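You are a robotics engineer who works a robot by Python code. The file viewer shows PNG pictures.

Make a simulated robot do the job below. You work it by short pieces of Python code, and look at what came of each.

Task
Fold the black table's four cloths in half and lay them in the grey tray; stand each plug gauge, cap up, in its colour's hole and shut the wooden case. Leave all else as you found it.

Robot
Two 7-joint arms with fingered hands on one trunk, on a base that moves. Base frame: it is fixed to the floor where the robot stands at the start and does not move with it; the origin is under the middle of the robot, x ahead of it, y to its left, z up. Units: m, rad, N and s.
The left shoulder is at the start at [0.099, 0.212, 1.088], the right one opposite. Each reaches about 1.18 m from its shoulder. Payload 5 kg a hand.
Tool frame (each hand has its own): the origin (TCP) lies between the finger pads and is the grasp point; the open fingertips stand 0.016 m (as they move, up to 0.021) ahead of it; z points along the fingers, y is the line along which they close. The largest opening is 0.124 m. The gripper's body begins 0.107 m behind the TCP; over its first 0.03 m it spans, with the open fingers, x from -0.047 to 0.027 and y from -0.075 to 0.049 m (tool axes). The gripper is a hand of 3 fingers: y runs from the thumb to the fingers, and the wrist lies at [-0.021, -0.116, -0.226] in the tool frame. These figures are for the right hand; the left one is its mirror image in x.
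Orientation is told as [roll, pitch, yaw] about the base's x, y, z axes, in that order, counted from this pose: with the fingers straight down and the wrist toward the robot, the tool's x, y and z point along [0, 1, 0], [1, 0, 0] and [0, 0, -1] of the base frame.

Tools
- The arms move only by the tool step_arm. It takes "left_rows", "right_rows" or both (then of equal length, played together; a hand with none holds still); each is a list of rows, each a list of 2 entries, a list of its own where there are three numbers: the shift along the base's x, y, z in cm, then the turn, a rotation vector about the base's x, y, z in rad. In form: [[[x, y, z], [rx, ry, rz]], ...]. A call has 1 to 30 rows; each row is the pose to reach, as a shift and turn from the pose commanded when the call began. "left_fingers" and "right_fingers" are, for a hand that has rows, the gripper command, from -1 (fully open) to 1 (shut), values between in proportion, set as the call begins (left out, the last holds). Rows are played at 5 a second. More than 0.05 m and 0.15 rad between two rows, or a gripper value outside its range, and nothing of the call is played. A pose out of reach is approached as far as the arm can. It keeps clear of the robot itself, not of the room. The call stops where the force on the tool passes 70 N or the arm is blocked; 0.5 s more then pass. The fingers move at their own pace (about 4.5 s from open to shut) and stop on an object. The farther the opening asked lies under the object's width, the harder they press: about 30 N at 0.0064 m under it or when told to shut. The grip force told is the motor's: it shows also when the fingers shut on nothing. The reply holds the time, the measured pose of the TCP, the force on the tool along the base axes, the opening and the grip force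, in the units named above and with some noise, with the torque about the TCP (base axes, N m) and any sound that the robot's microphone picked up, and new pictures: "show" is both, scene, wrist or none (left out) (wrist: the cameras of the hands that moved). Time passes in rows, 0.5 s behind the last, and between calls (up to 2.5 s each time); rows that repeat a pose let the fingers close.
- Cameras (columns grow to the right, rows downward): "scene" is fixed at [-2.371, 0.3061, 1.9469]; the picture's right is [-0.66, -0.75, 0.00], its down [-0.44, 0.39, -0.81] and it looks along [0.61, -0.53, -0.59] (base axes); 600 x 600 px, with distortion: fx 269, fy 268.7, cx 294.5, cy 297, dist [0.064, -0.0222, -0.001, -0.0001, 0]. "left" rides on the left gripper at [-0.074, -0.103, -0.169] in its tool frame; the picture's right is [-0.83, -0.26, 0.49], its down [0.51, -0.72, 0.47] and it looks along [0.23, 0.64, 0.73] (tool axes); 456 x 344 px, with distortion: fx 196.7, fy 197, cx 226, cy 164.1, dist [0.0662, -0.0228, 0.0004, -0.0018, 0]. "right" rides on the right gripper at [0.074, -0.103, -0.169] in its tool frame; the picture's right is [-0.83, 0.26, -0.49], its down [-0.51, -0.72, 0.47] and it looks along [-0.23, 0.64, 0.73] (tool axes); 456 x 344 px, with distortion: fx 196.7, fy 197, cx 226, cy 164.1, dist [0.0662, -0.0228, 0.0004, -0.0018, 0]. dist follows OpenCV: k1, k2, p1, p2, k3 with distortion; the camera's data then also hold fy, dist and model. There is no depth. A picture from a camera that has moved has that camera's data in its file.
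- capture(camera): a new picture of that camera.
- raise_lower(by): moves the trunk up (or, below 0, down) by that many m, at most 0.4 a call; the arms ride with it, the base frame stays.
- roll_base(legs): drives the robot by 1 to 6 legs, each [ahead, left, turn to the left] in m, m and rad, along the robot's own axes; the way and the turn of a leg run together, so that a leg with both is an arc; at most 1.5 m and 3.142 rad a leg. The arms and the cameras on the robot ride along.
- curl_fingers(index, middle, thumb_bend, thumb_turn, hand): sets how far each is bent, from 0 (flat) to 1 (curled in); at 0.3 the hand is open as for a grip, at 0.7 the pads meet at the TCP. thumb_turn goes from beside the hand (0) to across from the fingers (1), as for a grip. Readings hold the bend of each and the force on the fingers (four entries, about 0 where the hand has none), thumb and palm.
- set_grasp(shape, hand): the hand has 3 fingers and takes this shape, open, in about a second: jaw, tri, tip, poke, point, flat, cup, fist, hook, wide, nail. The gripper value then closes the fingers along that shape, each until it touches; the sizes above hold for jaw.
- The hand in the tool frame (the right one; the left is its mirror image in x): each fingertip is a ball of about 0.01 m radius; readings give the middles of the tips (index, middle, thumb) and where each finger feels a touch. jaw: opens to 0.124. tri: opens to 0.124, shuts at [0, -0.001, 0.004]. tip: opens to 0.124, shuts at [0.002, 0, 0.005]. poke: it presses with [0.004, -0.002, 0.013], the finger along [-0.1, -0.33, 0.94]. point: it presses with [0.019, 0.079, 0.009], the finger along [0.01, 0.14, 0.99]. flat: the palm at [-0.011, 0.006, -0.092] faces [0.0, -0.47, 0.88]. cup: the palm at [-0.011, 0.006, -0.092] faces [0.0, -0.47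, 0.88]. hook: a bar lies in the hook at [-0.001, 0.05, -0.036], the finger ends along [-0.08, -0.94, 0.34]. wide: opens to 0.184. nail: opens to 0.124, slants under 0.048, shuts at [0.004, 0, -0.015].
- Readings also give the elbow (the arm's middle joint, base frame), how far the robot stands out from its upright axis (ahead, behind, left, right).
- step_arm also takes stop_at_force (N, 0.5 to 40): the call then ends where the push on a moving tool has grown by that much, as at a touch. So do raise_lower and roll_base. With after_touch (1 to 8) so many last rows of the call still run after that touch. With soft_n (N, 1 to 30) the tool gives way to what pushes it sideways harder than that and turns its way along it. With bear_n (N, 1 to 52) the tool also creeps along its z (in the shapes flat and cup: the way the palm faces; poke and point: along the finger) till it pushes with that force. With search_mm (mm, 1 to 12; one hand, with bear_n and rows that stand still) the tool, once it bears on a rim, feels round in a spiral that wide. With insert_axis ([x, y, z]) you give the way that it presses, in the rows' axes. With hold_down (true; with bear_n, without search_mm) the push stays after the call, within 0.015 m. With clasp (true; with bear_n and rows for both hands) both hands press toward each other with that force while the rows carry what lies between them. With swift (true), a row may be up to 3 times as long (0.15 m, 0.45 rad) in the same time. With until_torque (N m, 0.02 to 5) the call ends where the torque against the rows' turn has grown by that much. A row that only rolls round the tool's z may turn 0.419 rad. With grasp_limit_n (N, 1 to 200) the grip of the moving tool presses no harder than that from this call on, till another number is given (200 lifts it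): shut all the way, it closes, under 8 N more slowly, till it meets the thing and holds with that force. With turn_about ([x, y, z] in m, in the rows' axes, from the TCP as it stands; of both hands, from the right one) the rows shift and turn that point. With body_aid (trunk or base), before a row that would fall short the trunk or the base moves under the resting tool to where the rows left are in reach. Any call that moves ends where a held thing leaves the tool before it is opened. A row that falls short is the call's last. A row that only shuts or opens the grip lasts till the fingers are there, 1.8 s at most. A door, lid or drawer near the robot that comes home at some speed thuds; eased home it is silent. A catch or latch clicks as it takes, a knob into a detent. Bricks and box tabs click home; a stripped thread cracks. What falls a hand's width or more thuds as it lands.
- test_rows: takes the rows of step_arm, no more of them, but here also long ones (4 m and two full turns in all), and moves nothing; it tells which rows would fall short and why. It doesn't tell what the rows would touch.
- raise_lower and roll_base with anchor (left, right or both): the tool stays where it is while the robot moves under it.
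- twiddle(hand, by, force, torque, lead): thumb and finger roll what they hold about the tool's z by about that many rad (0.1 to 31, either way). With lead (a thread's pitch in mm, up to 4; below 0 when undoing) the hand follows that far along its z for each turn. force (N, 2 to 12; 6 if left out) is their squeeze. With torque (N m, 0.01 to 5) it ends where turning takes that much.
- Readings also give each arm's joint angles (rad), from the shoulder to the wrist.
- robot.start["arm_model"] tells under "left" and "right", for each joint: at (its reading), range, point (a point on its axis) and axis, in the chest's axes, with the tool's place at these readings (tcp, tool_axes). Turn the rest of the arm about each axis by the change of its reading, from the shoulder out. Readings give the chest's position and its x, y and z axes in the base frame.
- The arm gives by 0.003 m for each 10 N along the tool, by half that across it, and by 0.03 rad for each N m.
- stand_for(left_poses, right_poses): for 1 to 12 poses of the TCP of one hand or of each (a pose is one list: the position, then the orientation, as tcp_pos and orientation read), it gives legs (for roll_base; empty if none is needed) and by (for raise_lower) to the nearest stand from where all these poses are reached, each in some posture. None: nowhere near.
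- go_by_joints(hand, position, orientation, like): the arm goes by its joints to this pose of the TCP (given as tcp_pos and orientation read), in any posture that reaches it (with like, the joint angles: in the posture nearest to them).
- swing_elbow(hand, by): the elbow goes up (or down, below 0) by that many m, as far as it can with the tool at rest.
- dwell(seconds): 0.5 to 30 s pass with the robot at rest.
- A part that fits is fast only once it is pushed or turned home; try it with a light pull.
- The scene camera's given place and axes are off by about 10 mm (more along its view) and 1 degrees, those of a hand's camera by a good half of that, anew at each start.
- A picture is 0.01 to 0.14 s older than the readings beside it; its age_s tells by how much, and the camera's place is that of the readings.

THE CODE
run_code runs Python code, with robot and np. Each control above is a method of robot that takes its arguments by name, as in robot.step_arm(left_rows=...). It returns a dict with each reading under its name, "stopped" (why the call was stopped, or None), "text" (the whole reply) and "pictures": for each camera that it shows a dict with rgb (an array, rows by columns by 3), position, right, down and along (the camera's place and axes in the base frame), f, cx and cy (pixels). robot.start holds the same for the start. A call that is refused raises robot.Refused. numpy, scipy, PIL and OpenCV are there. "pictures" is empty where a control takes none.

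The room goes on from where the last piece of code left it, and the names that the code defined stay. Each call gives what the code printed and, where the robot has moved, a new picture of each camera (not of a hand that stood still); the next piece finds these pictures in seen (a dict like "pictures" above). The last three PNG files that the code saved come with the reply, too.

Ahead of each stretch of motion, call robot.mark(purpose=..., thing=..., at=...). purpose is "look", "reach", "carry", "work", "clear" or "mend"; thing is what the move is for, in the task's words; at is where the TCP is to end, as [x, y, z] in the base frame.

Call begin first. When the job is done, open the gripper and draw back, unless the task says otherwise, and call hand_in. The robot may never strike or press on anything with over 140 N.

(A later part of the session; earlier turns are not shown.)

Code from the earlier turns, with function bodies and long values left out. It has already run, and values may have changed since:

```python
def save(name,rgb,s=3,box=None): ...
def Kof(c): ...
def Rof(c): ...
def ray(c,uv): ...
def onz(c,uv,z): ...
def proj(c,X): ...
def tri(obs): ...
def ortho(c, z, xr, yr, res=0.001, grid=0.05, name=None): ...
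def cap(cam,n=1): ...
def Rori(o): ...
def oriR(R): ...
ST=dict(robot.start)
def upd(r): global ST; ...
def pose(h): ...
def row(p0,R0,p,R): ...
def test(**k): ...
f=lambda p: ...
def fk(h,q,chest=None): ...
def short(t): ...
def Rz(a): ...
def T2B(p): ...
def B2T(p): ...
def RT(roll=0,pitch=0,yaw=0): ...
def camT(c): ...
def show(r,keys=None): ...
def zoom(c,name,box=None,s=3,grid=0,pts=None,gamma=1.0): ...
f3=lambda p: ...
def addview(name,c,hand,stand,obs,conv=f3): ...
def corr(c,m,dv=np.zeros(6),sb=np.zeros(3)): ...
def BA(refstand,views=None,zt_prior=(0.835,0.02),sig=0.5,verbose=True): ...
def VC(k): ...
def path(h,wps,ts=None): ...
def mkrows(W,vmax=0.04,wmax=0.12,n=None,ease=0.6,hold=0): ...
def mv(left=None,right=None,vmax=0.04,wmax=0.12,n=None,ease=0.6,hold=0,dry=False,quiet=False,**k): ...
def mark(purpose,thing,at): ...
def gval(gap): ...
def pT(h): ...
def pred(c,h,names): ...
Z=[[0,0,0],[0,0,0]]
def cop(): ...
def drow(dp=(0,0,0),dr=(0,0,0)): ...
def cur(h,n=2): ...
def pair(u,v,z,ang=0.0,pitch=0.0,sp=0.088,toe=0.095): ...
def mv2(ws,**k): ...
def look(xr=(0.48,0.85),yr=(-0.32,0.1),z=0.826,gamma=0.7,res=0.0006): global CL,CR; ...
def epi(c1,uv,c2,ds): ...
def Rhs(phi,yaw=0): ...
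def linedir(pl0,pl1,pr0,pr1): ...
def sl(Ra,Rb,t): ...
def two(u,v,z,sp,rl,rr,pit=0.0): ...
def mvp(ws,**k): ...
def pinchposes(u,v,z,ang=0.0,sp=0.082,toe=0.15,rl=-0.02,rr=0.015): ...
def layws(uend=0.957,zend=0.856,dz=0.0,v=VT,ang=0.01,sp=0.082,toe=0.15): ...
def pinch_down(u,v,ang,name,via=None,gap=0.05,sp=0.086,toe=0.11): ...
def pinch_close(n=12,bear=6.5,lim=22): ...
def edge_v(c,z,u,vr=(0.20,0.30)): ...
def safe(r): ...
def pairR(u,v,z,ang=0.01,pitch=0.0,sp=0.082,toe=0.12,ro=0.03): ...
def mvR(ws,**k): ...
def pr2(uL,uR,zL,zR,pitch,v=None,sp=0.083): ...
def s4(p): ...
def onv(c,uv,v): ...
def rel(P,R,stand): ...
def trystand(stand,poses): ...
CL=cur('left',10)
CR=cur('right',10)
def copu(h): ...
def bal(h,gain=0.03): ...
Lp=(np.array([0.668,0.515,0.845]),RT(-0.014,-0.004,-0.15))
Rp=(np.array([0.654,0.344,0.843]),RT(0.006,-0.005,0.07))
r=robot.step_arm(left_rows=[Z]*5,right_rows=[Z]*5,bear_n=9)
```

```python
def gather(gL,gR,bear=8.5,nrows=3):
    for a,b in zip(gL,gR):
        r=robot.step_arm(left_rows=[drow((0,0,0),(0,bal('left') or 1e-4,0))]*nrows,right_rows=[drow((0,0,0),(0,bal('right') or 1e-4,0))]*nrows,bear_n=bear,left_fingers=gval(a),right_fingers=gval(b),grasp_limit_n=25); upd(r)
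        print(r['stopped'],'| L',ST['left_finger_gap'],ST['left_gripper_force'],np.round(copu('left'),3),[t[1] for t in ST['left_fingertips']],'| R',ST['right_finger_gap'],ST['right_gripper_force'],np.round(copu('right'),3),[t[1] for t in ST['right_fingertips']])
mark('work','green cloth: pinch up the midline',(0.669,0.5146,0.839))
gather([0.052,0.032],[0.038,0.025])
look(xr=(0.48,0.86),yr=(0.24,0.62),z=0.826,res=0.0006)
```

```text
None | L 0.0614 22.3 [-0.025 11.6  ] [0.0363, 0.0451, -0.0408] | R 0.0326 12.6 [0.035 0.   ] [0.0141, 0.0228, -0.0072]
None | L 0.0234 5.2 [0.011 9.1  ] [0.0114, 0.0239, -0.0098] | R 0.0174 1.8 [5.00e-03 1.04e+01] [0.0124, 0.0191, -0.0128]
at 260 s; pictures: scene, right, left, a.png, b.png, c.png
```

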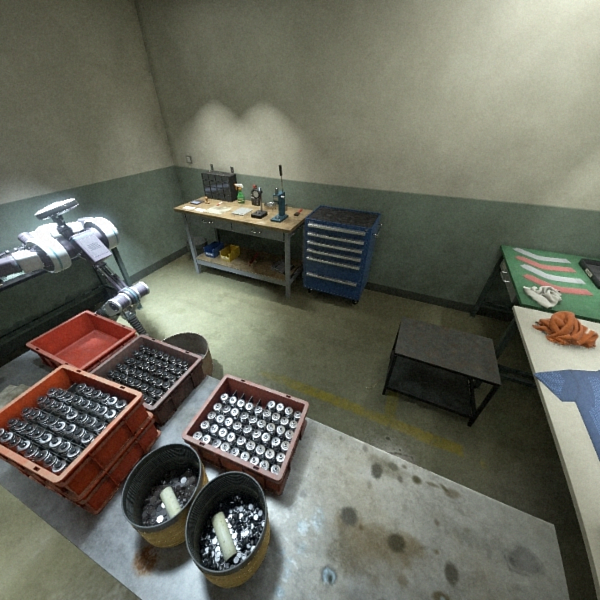

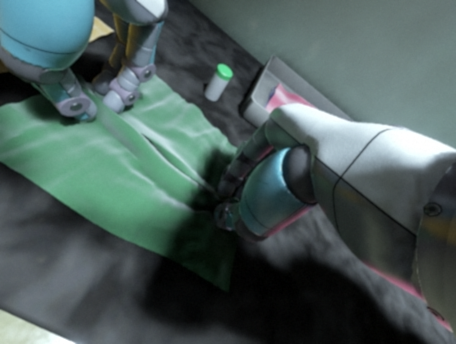

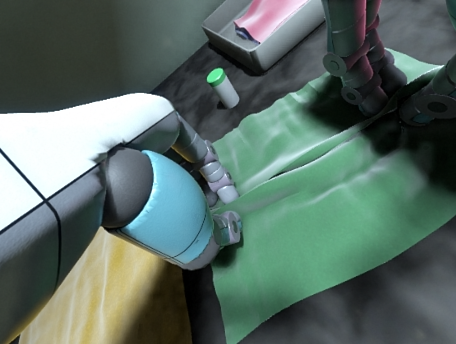

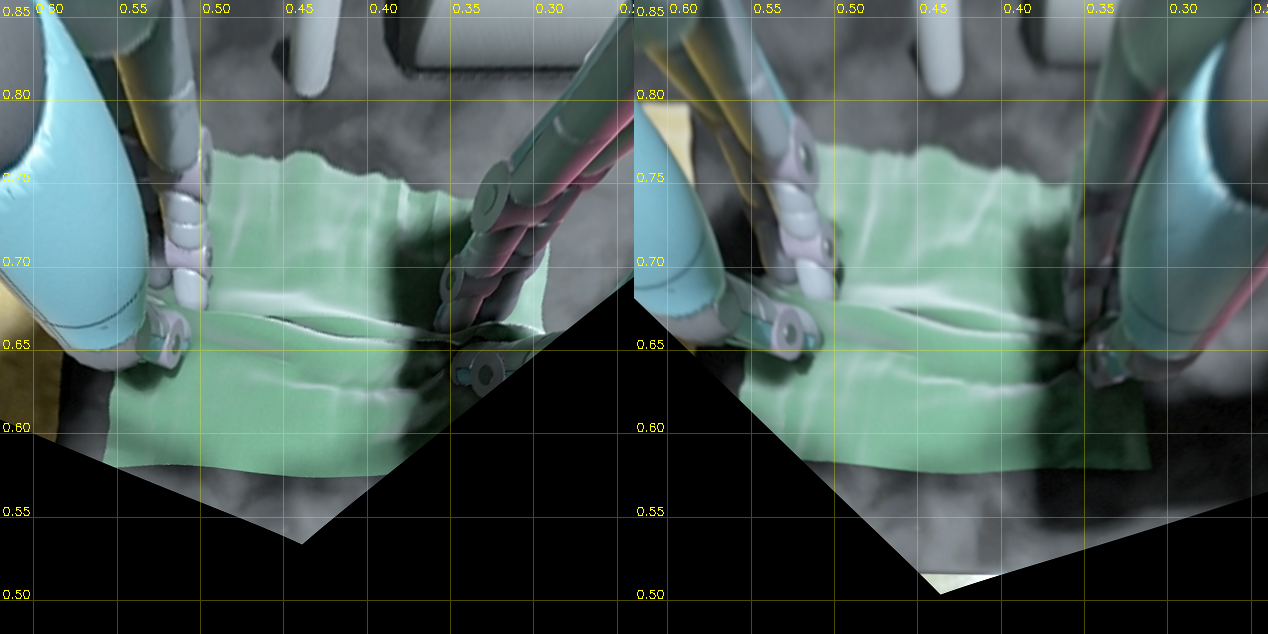

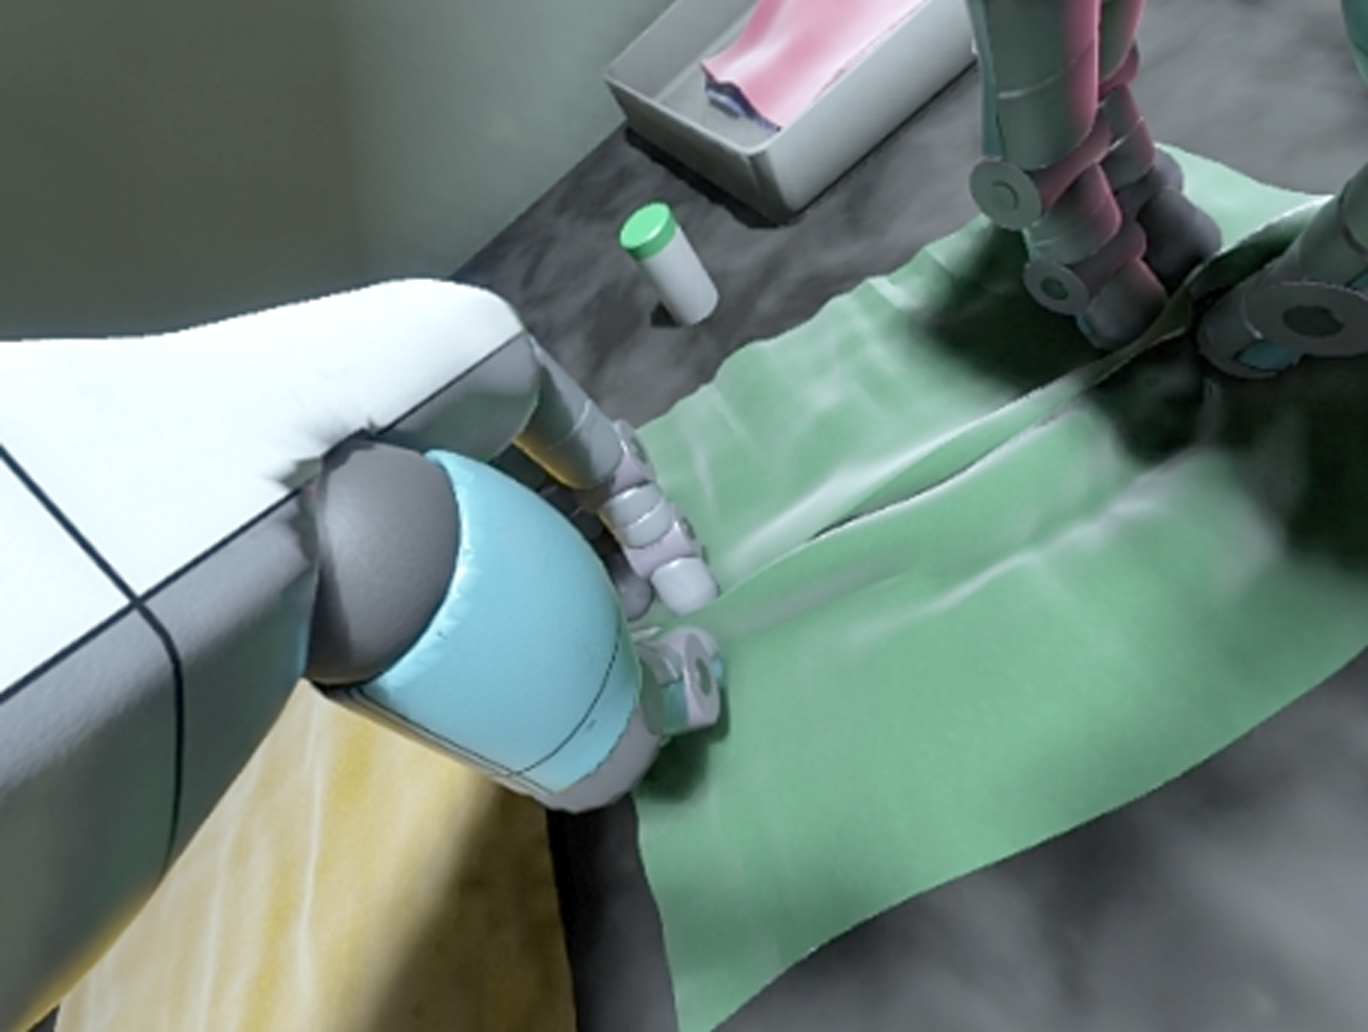

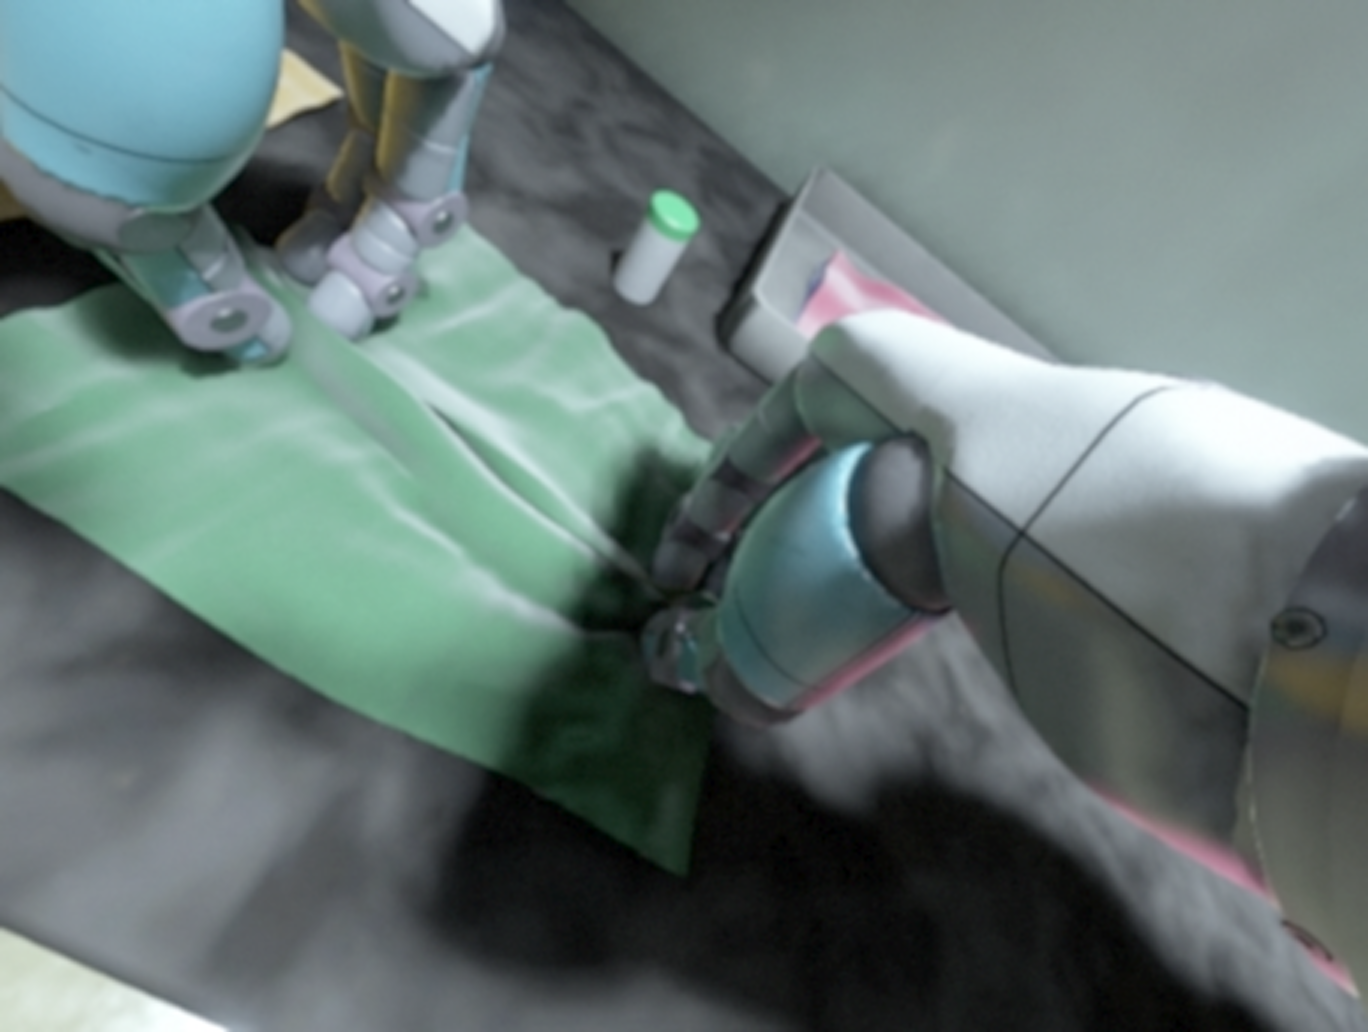

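```python
rows=[drow((0,0,0.0012)),drow((0,0,0.0022))]+[drow((0,0,0.0028))]*5
r=robot.step_arm(left_rows=rows,right_rows=rows,left_fingers=1,right_fingers=1,grasp_limit_n=15); show(r)
print(ST['left_fingertips'],ST['right_fingertips'])
look(xr=(0.48,0.86),yr=(0.24,0.62),z=0.826,res=0.0006)
```

```text
t 261.6 stopped: None
left T [0.6692 0.5142 0.839 ] ori [-0.017 -0.009 -0.152] F [ 1.9 -0.8  6.8] gap 0.0112 grip 15.2 ff [0.0, 0.0, 0.0, 0.1, 0.1, 0.1] elbow [0.27 0.9  1.08]
right T [0.6536 0.3451 0.8364] ori [ 0.007 -0.005  0.072] F [-0.9  1.4  6.1] gap 0.0099 grip 14.5 ff [0.0, 0.0, 0.0, 0.0, 1.1, 0.0] elbow [ 0.55 -0.13  1.02]
base T [-0.003  0.242] 0.0147
  > left joints allow a turn about the tool's z of: [3.84, -2.094]
  > right joints allow a turn about the tool's z of: [2.094, -4.363]
[[-0.0088, 0.009, 0.004], [0.0152, 0.0159, 0.0024], [-0.0018, -0.0075, 0.0008]] [[0.009, 0.0097, 0.0027], [-0.0157, 0.012, 0.0023], [-0.0002, -0.0093, 0.0003]]
at 262 s; pictures: scene, right, left, a.png, b.png, c.png
```

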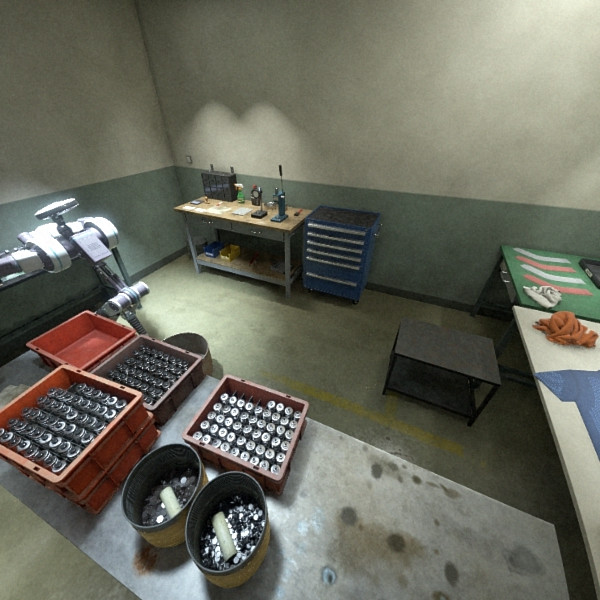

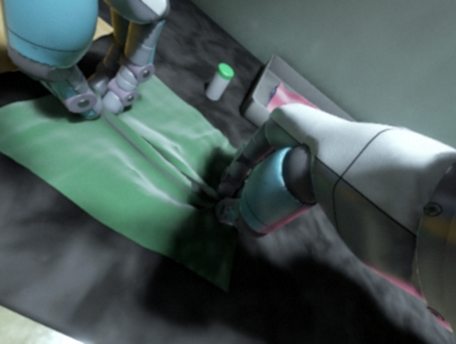

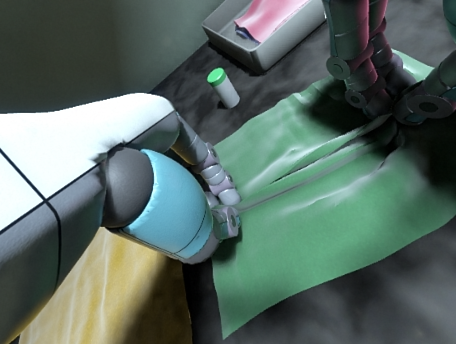

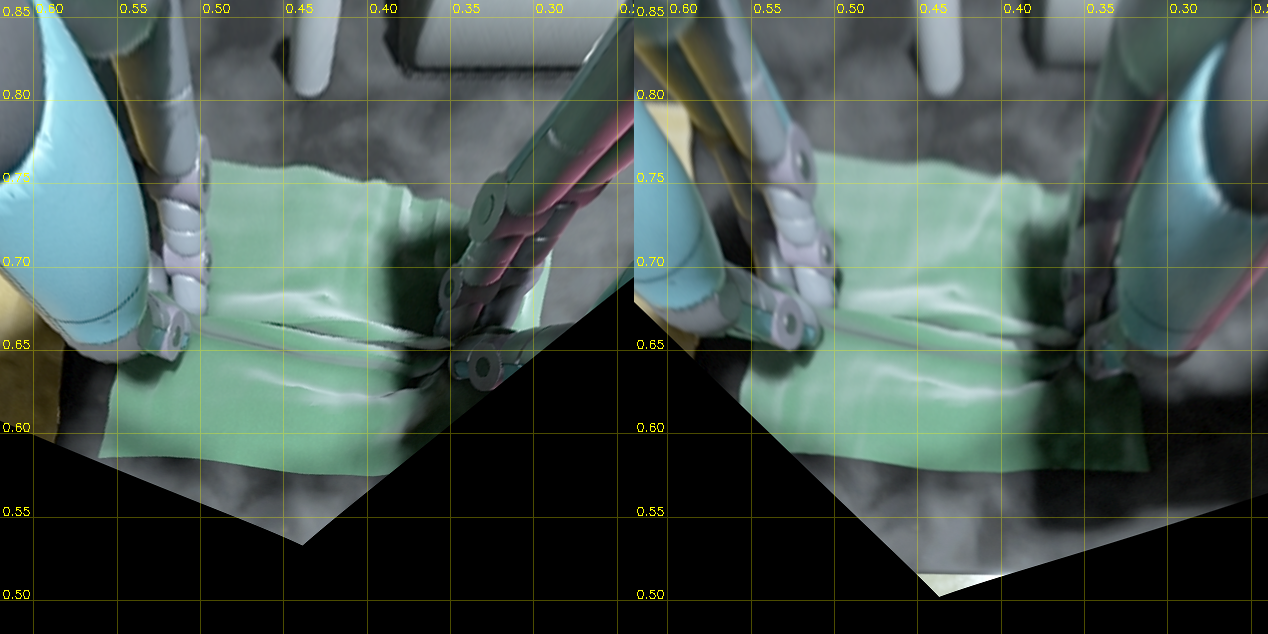

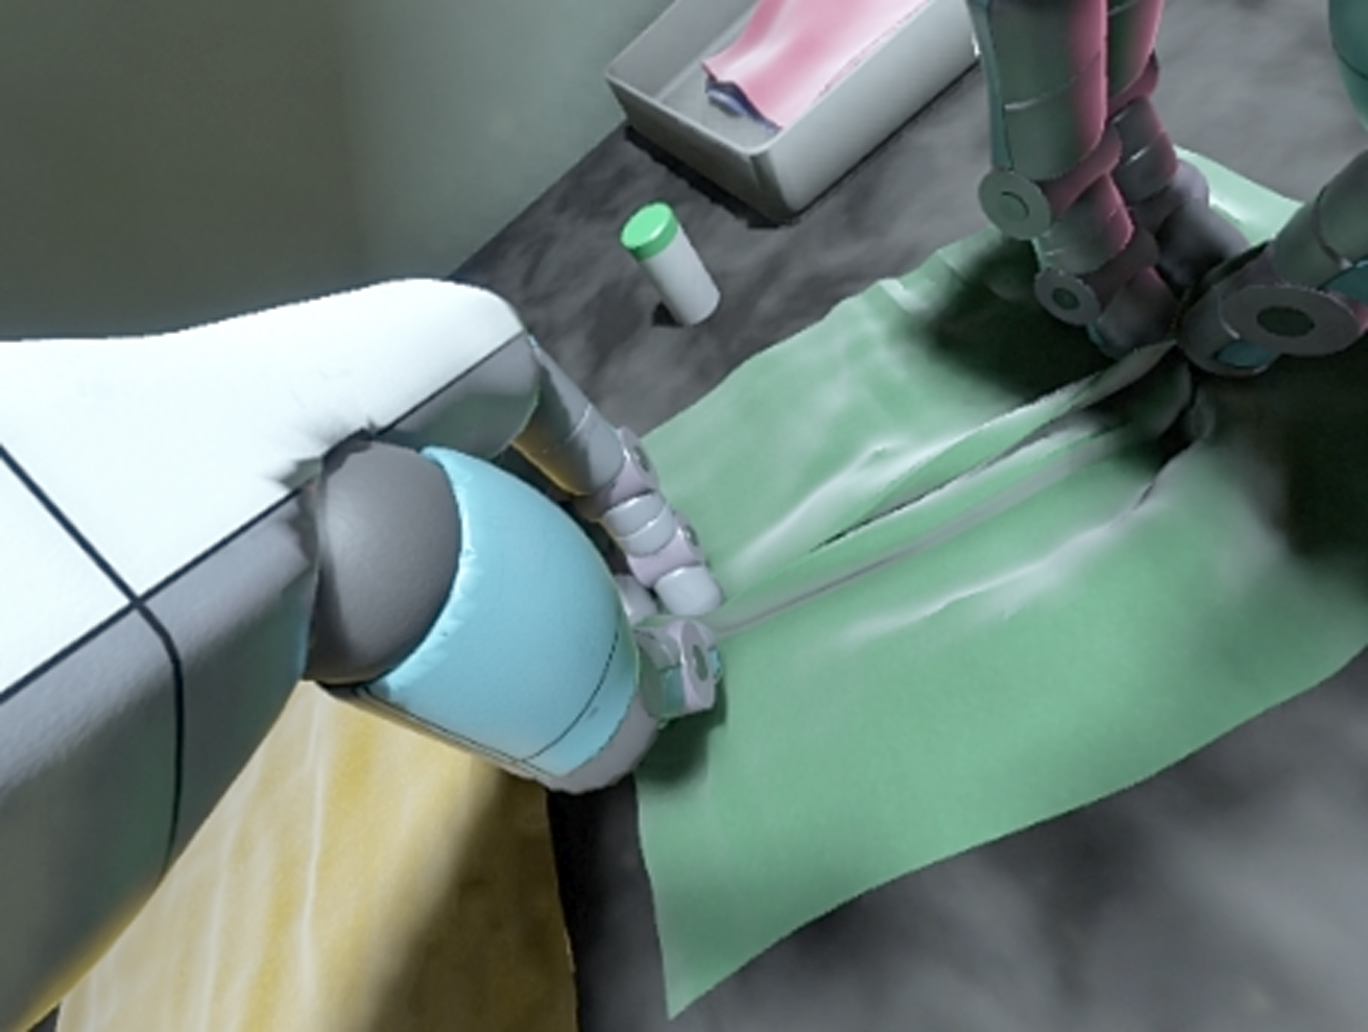

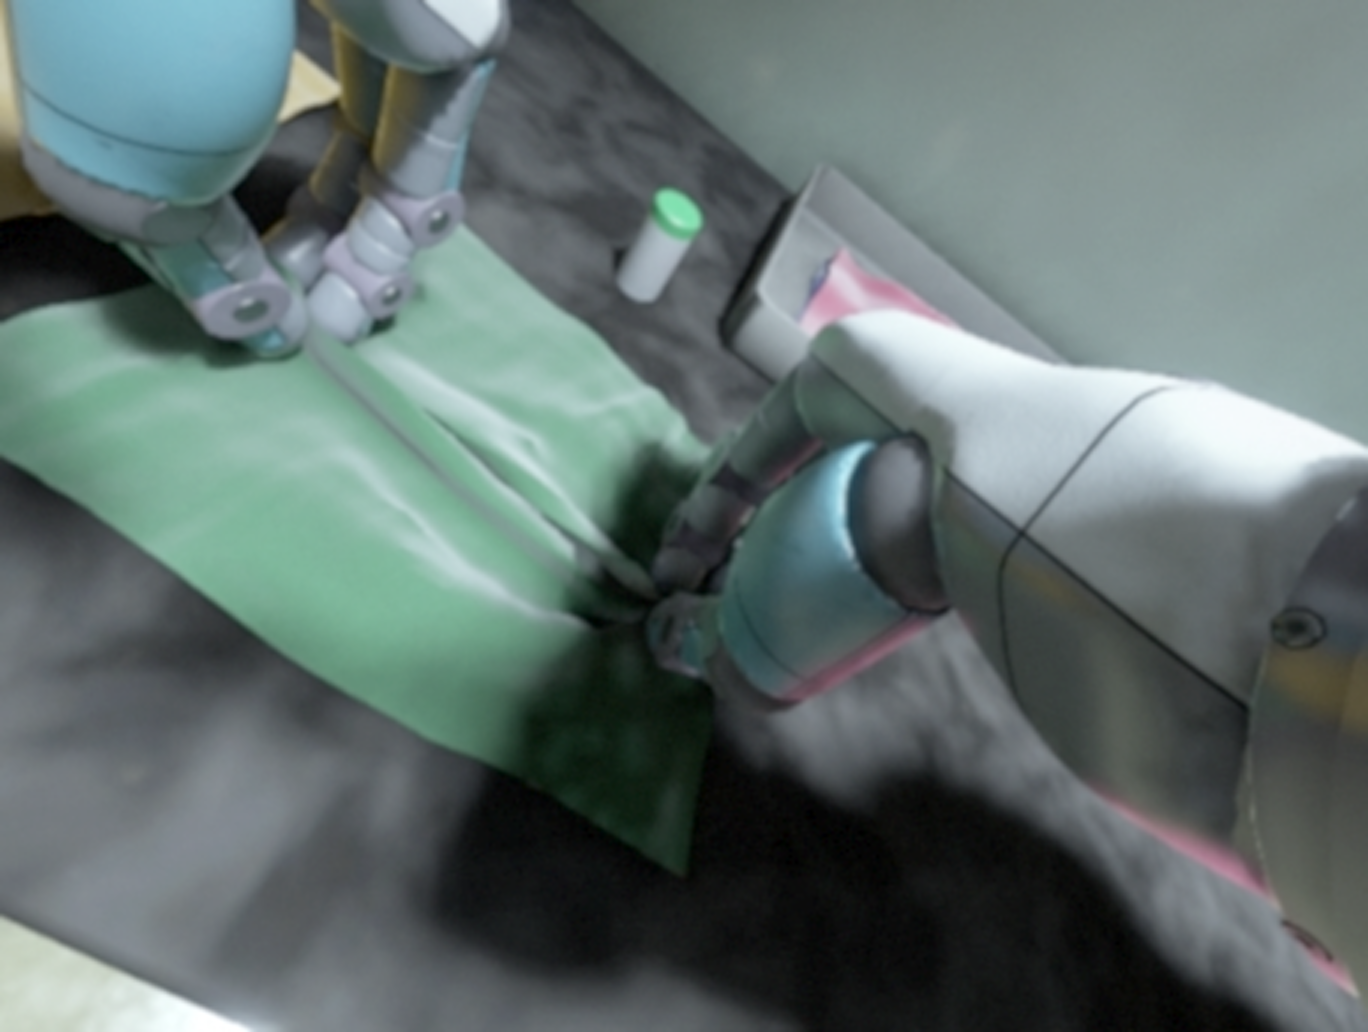

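```python
mark('work','green cloth: fold in half',(0.669,0.512,0.925))
zs=[0.002,0.004,0.007,0.012,0.020,0.031,0.044,0.058,0.072,0.084]
sl_=[0.0005,0.001,0.0015,0.002,0.002,0.002,0.002,0.002,0.002,0.002]
r=robot.step_arm(left_rows=[drow((0,-s,z)) for z,s in zip(zs,sl_)],right_rows=[drow((0,s,z)) for z,s in zip(zs,sl_)]); show(r); safe(r)
print(ST['left_fingertips'],ST['right_fingertips'])
look(xr=(0.48,0.86),yr=(0.24,0.62),z=0.826,res=0.0006)
```

```text
t 264.1 stopped: None
left T [0.6683 0.5127 0.9204] ori [-0.016 -0.004 -0.15 ] F [0.1 0.2 0. ] gap 0.007 grip 14.9 ff [0.0, 0.1, 0.1, 0.0, 0.1, 0.1] elbow [0.28 0.89 1.11]
right T [0.6543 0.3461 0.9178] ori [ 0.005 -0.003  0.07 ] F [ 0.   0.3 -0.5] gap 0.0082 grip 15.1 ff [0.0, 0.1, 0.0, 0.0, 0.0, 0.1] elbow [ 0.55 -0.12  1.07]
base T [-0.003  0.242] 0.0147
  > left joints allow a turn about the tool's z of: [3.665, -2.094]
  > right joints allow a turn about the tool's z of: [0.873, -4.363]
[[-0.0088, 0.009, 0.004], [0.0157, 0.0116, 0.003], [-0.0001, -0.0083, 0.0017]] [[0.0086, 0.0083, 0.004], [-0.0151, 0.011, 0.0032], [-0.0001, -0.0084, 0.0015]]
at 264 s; pictures: scene, right, left, a.png, b.png, c.png
```

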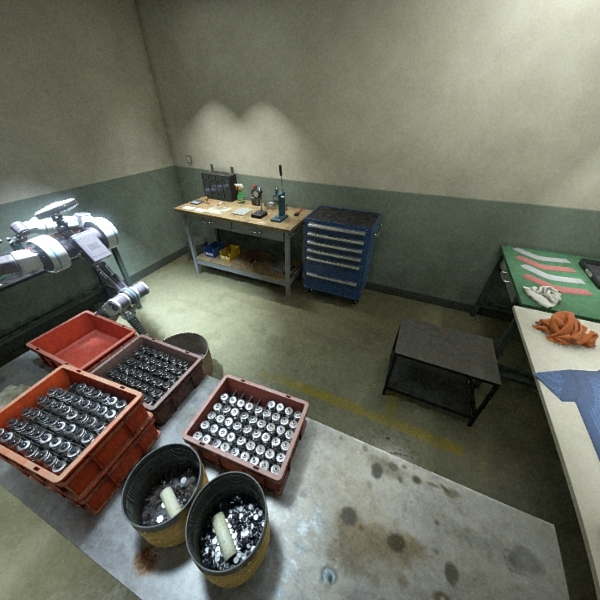

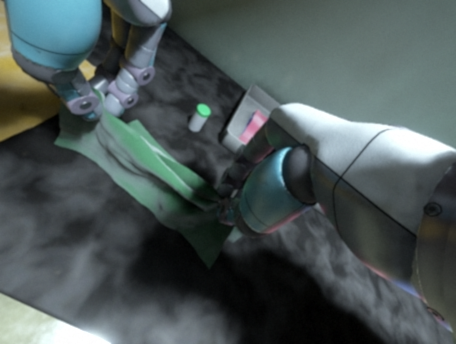

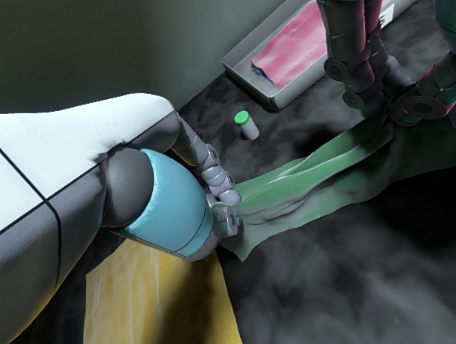

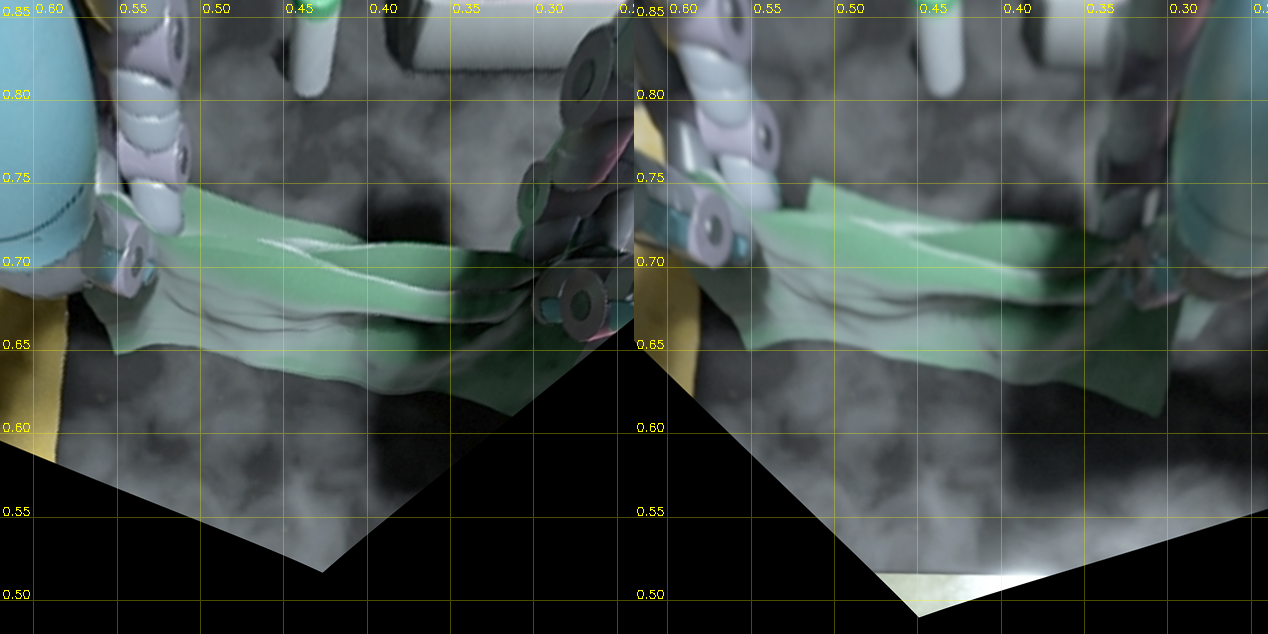

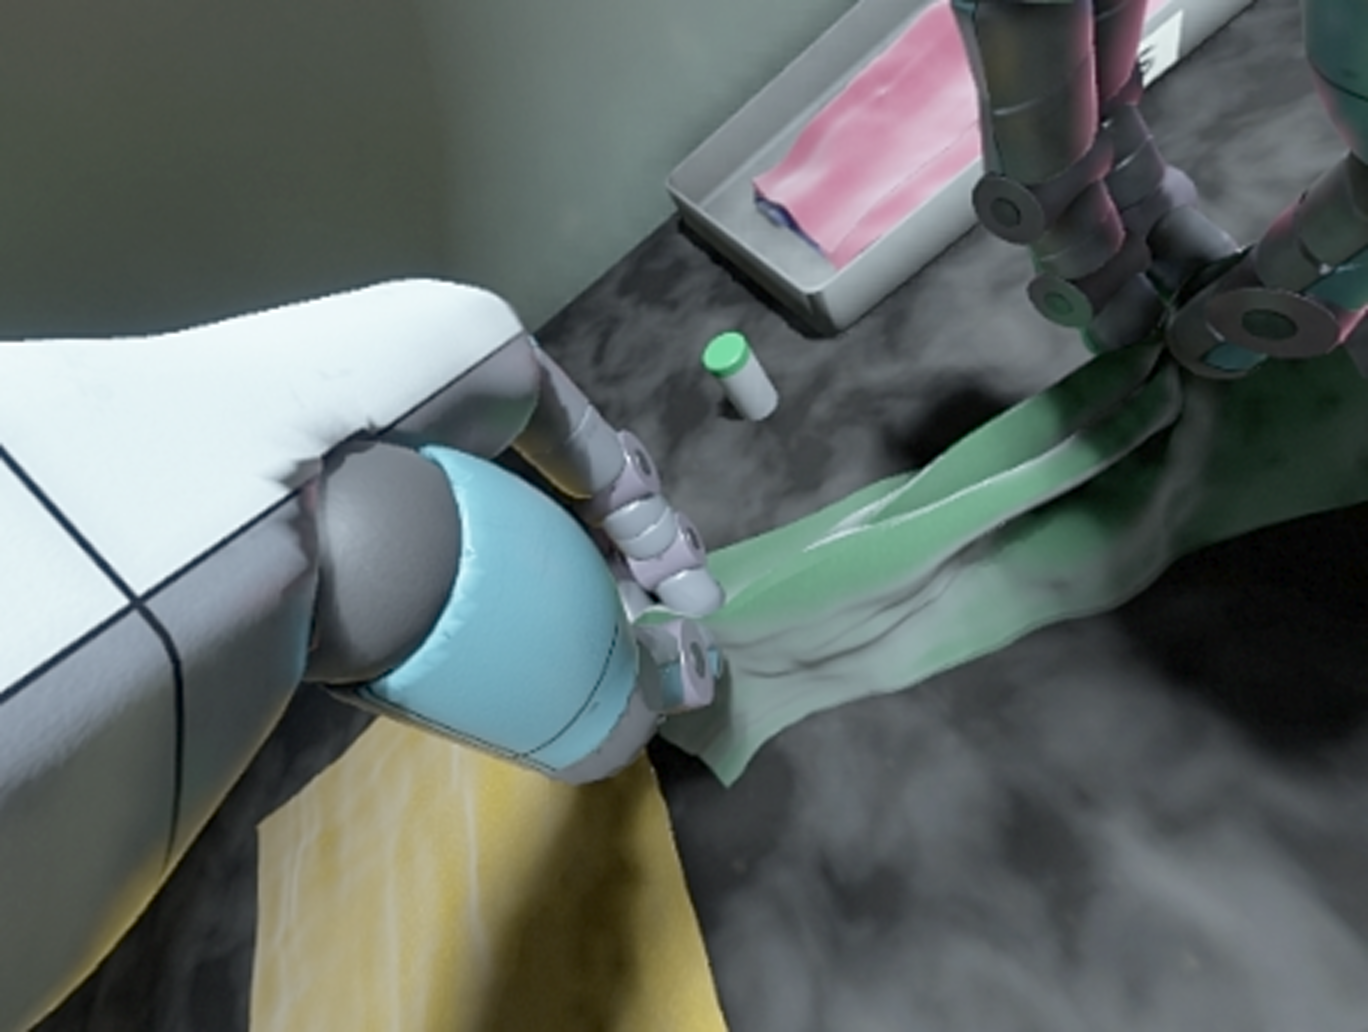

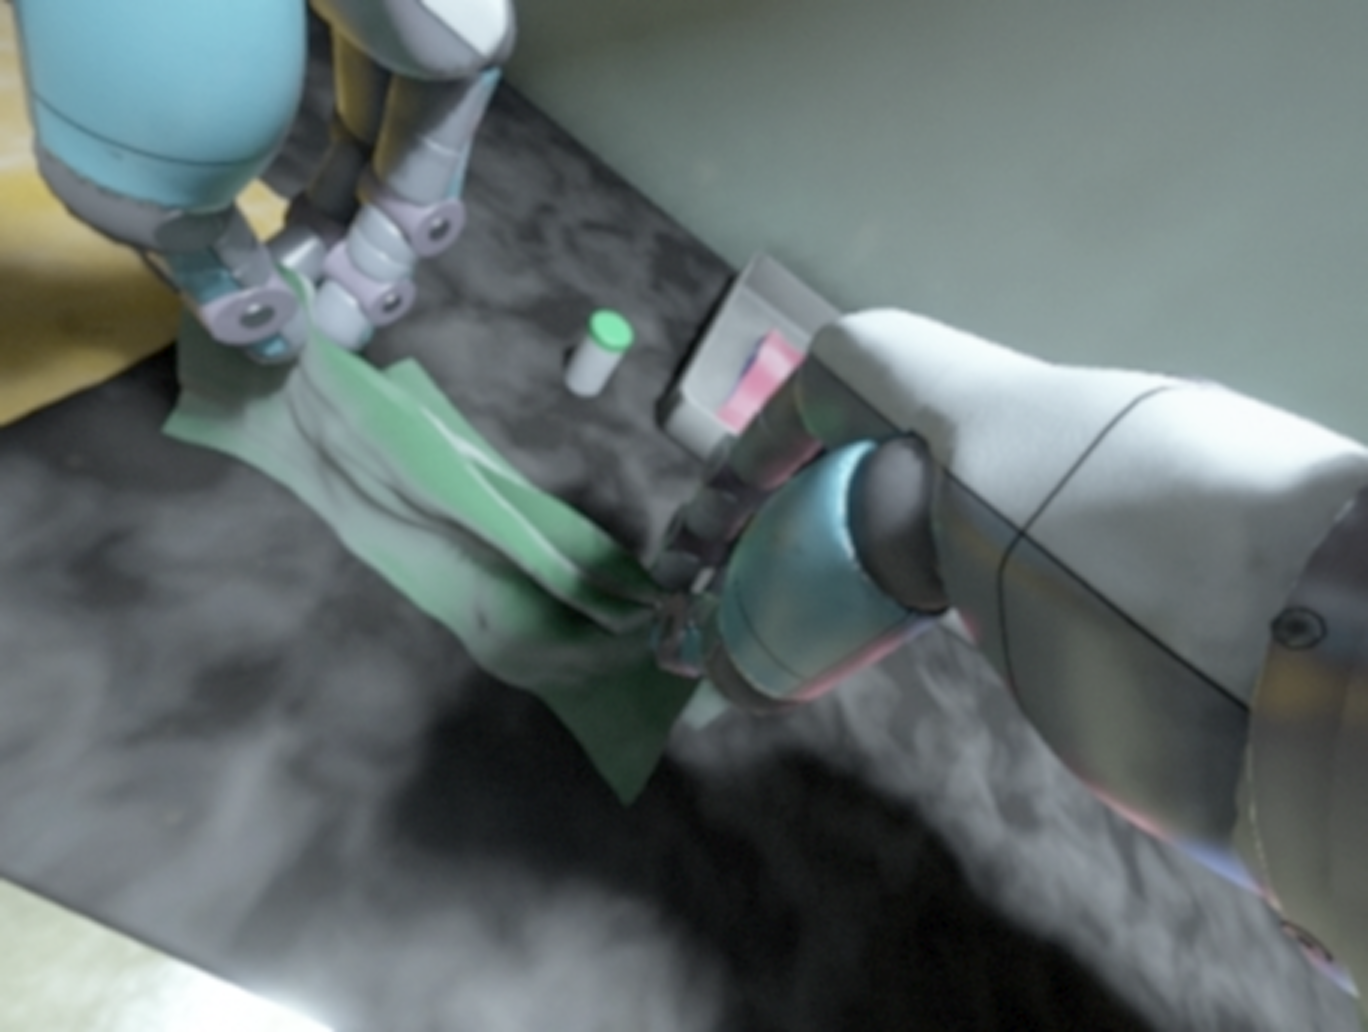

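```python
print(pT('left'),pT('right'))
```

```text
[0.66829183 0.51270404 0.9204    ] [0.65427699 0.34611928 0.9178    ]
at 264 s; pictures: none, as the robot has not moved
```

```python
V=0.226
mark('carry','green cloth',(0.952,V+0.083,0.885))
r=mvR([(0.668,0.41,0.965,-0.07,0,0.083),(0.70,0.32,1.0,-0.03,0,0.083),(0.75,V,1.0,0.01,0,0.083)],vmax=0.03); safe(r)
look((0.6,1.05),(0.0,0.45),z=0.85)
```

```text
t 267.6 stopped: None
left T [0.7494 0.3089 0.9989] ori [-0.03   0.    -0.113] F [-0.1  0.4  0.4] gap 0.0067 grip 14.6 ff [0.0, 0.0, 0.0, 0.1, 0.0, 0.0] elbow [0.46 0.75 1.16]
right T [0.751  0.1433 0.9997] ori [ 0.033 -0.005  0.129] F [-0.2  0.8 -0.5] gap 0.0082 grip 15.3 ff [0.1, 0.0, 0.1, 0.0, 0.1, 0.0] elbow [ 0.46 -0.28  1.09]
base T [-0.003  0.242] 0.0147
  > left joints allow a turn about the tool's z of: [3.665, -2.443]
  > right joints allow a turn about the tool's z of: [2.443, -3.665]
at 268 s; pictures: scene, right, left, a.png, b.png, c.png
```

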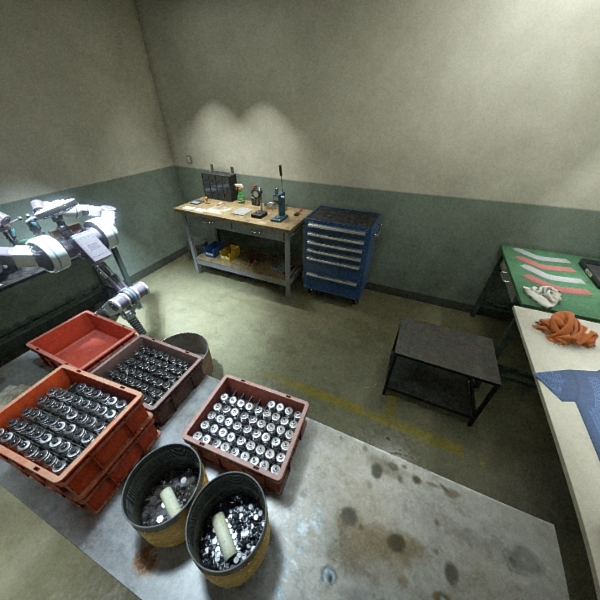

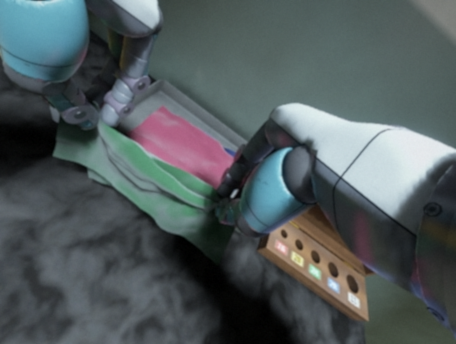

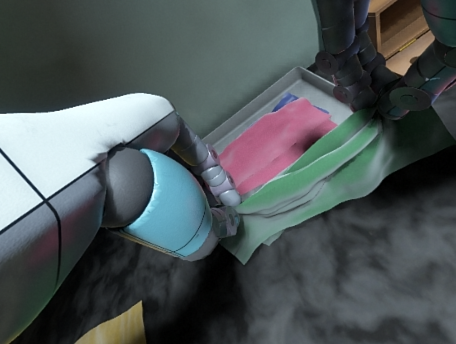

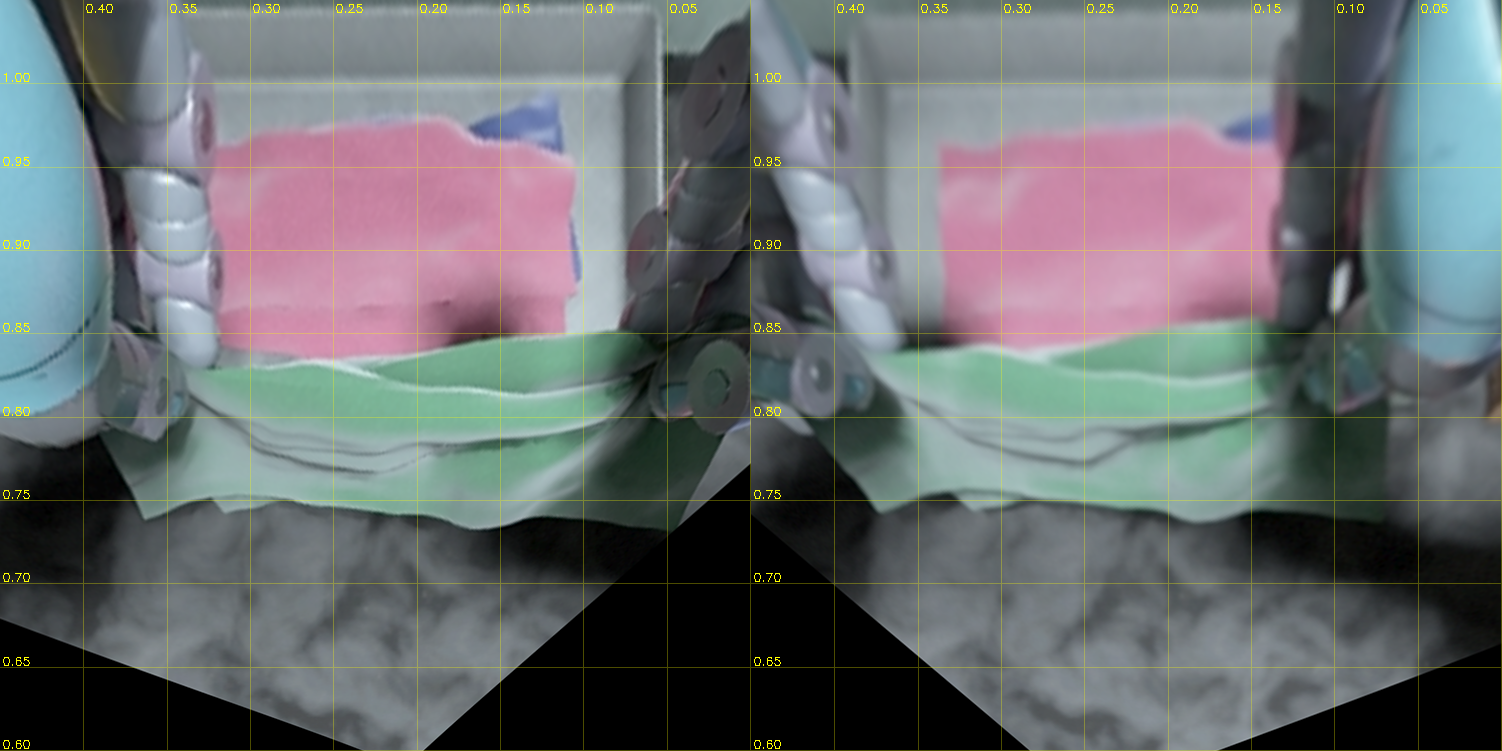

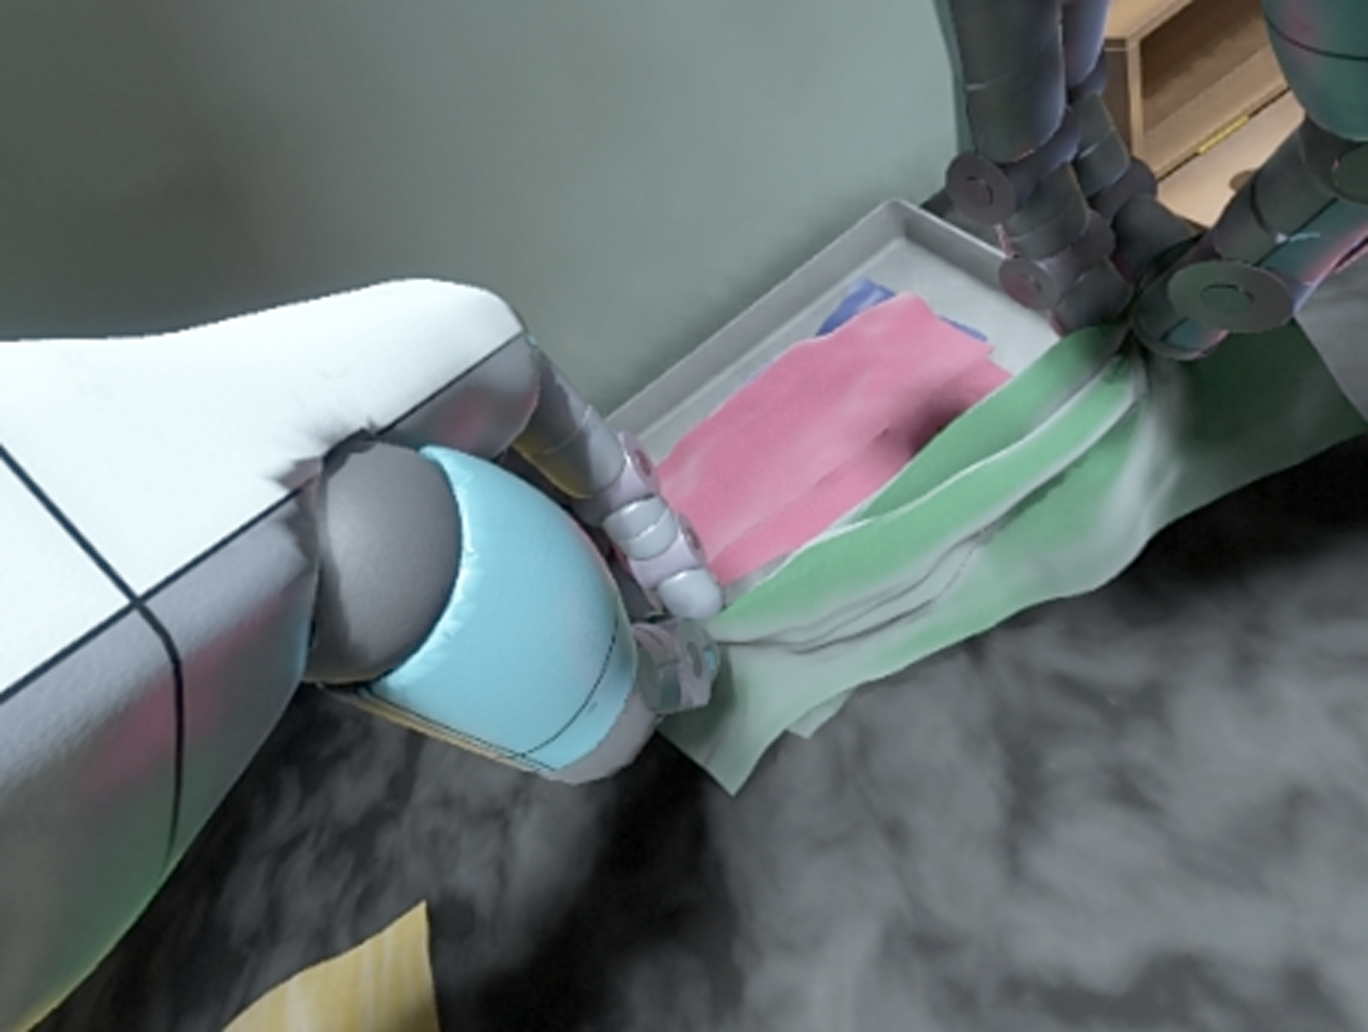

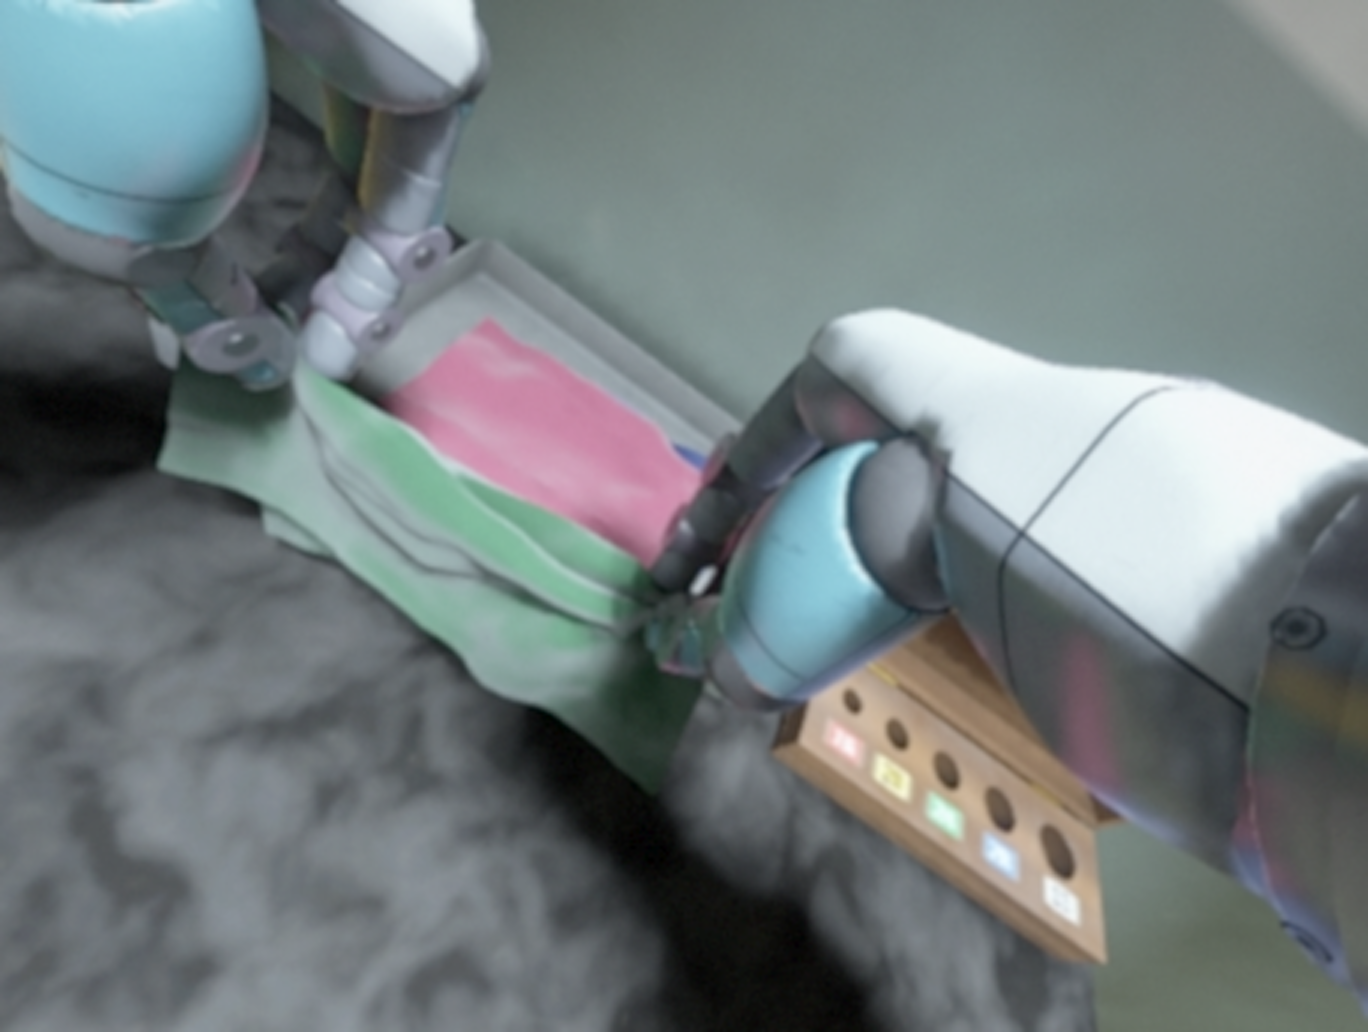

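```python
print(tri([(CL,f3((732,795))),(CR,f3((160,466)))]))
print(tri([(CL,f3((808,738))),(CR,f3((268,534)))]))
print(tri([(CL,f3((1110,585))),(CR,f3((490,693)))]))
for z in (0.90,0.91,0.92): print(z,onz(CR,f3((655,795)),z))
zoom(CL,'b.png',box=(200,90,456,290),s=5,gamma=0.7); zoom(CR,'c.png',box=(40,90,296,290),s=5,gamma=0.7)
```

```text
(array([0.72240747, 0.3423962 , 0.90937666]), [0.001001468635942123, 0.0010014686359420132])
(array([0.74135869, 0.31408002, 0.8549487 ]), [0.0006239151822735478, 0.0006239151822735274])
(array([0.71244108, 0.18257688, 0.92046904]), [0.0003810045061445082, 0.0003810045061442463])
0.9 [0.7214735  0.08978636 0.9       ]
0.91 [0.71817029 0.09362612 0.91      ]
0.92 [0.71486708 0.09746589 0.92      ]
at 268 s; pictures: b.png, c.png
```

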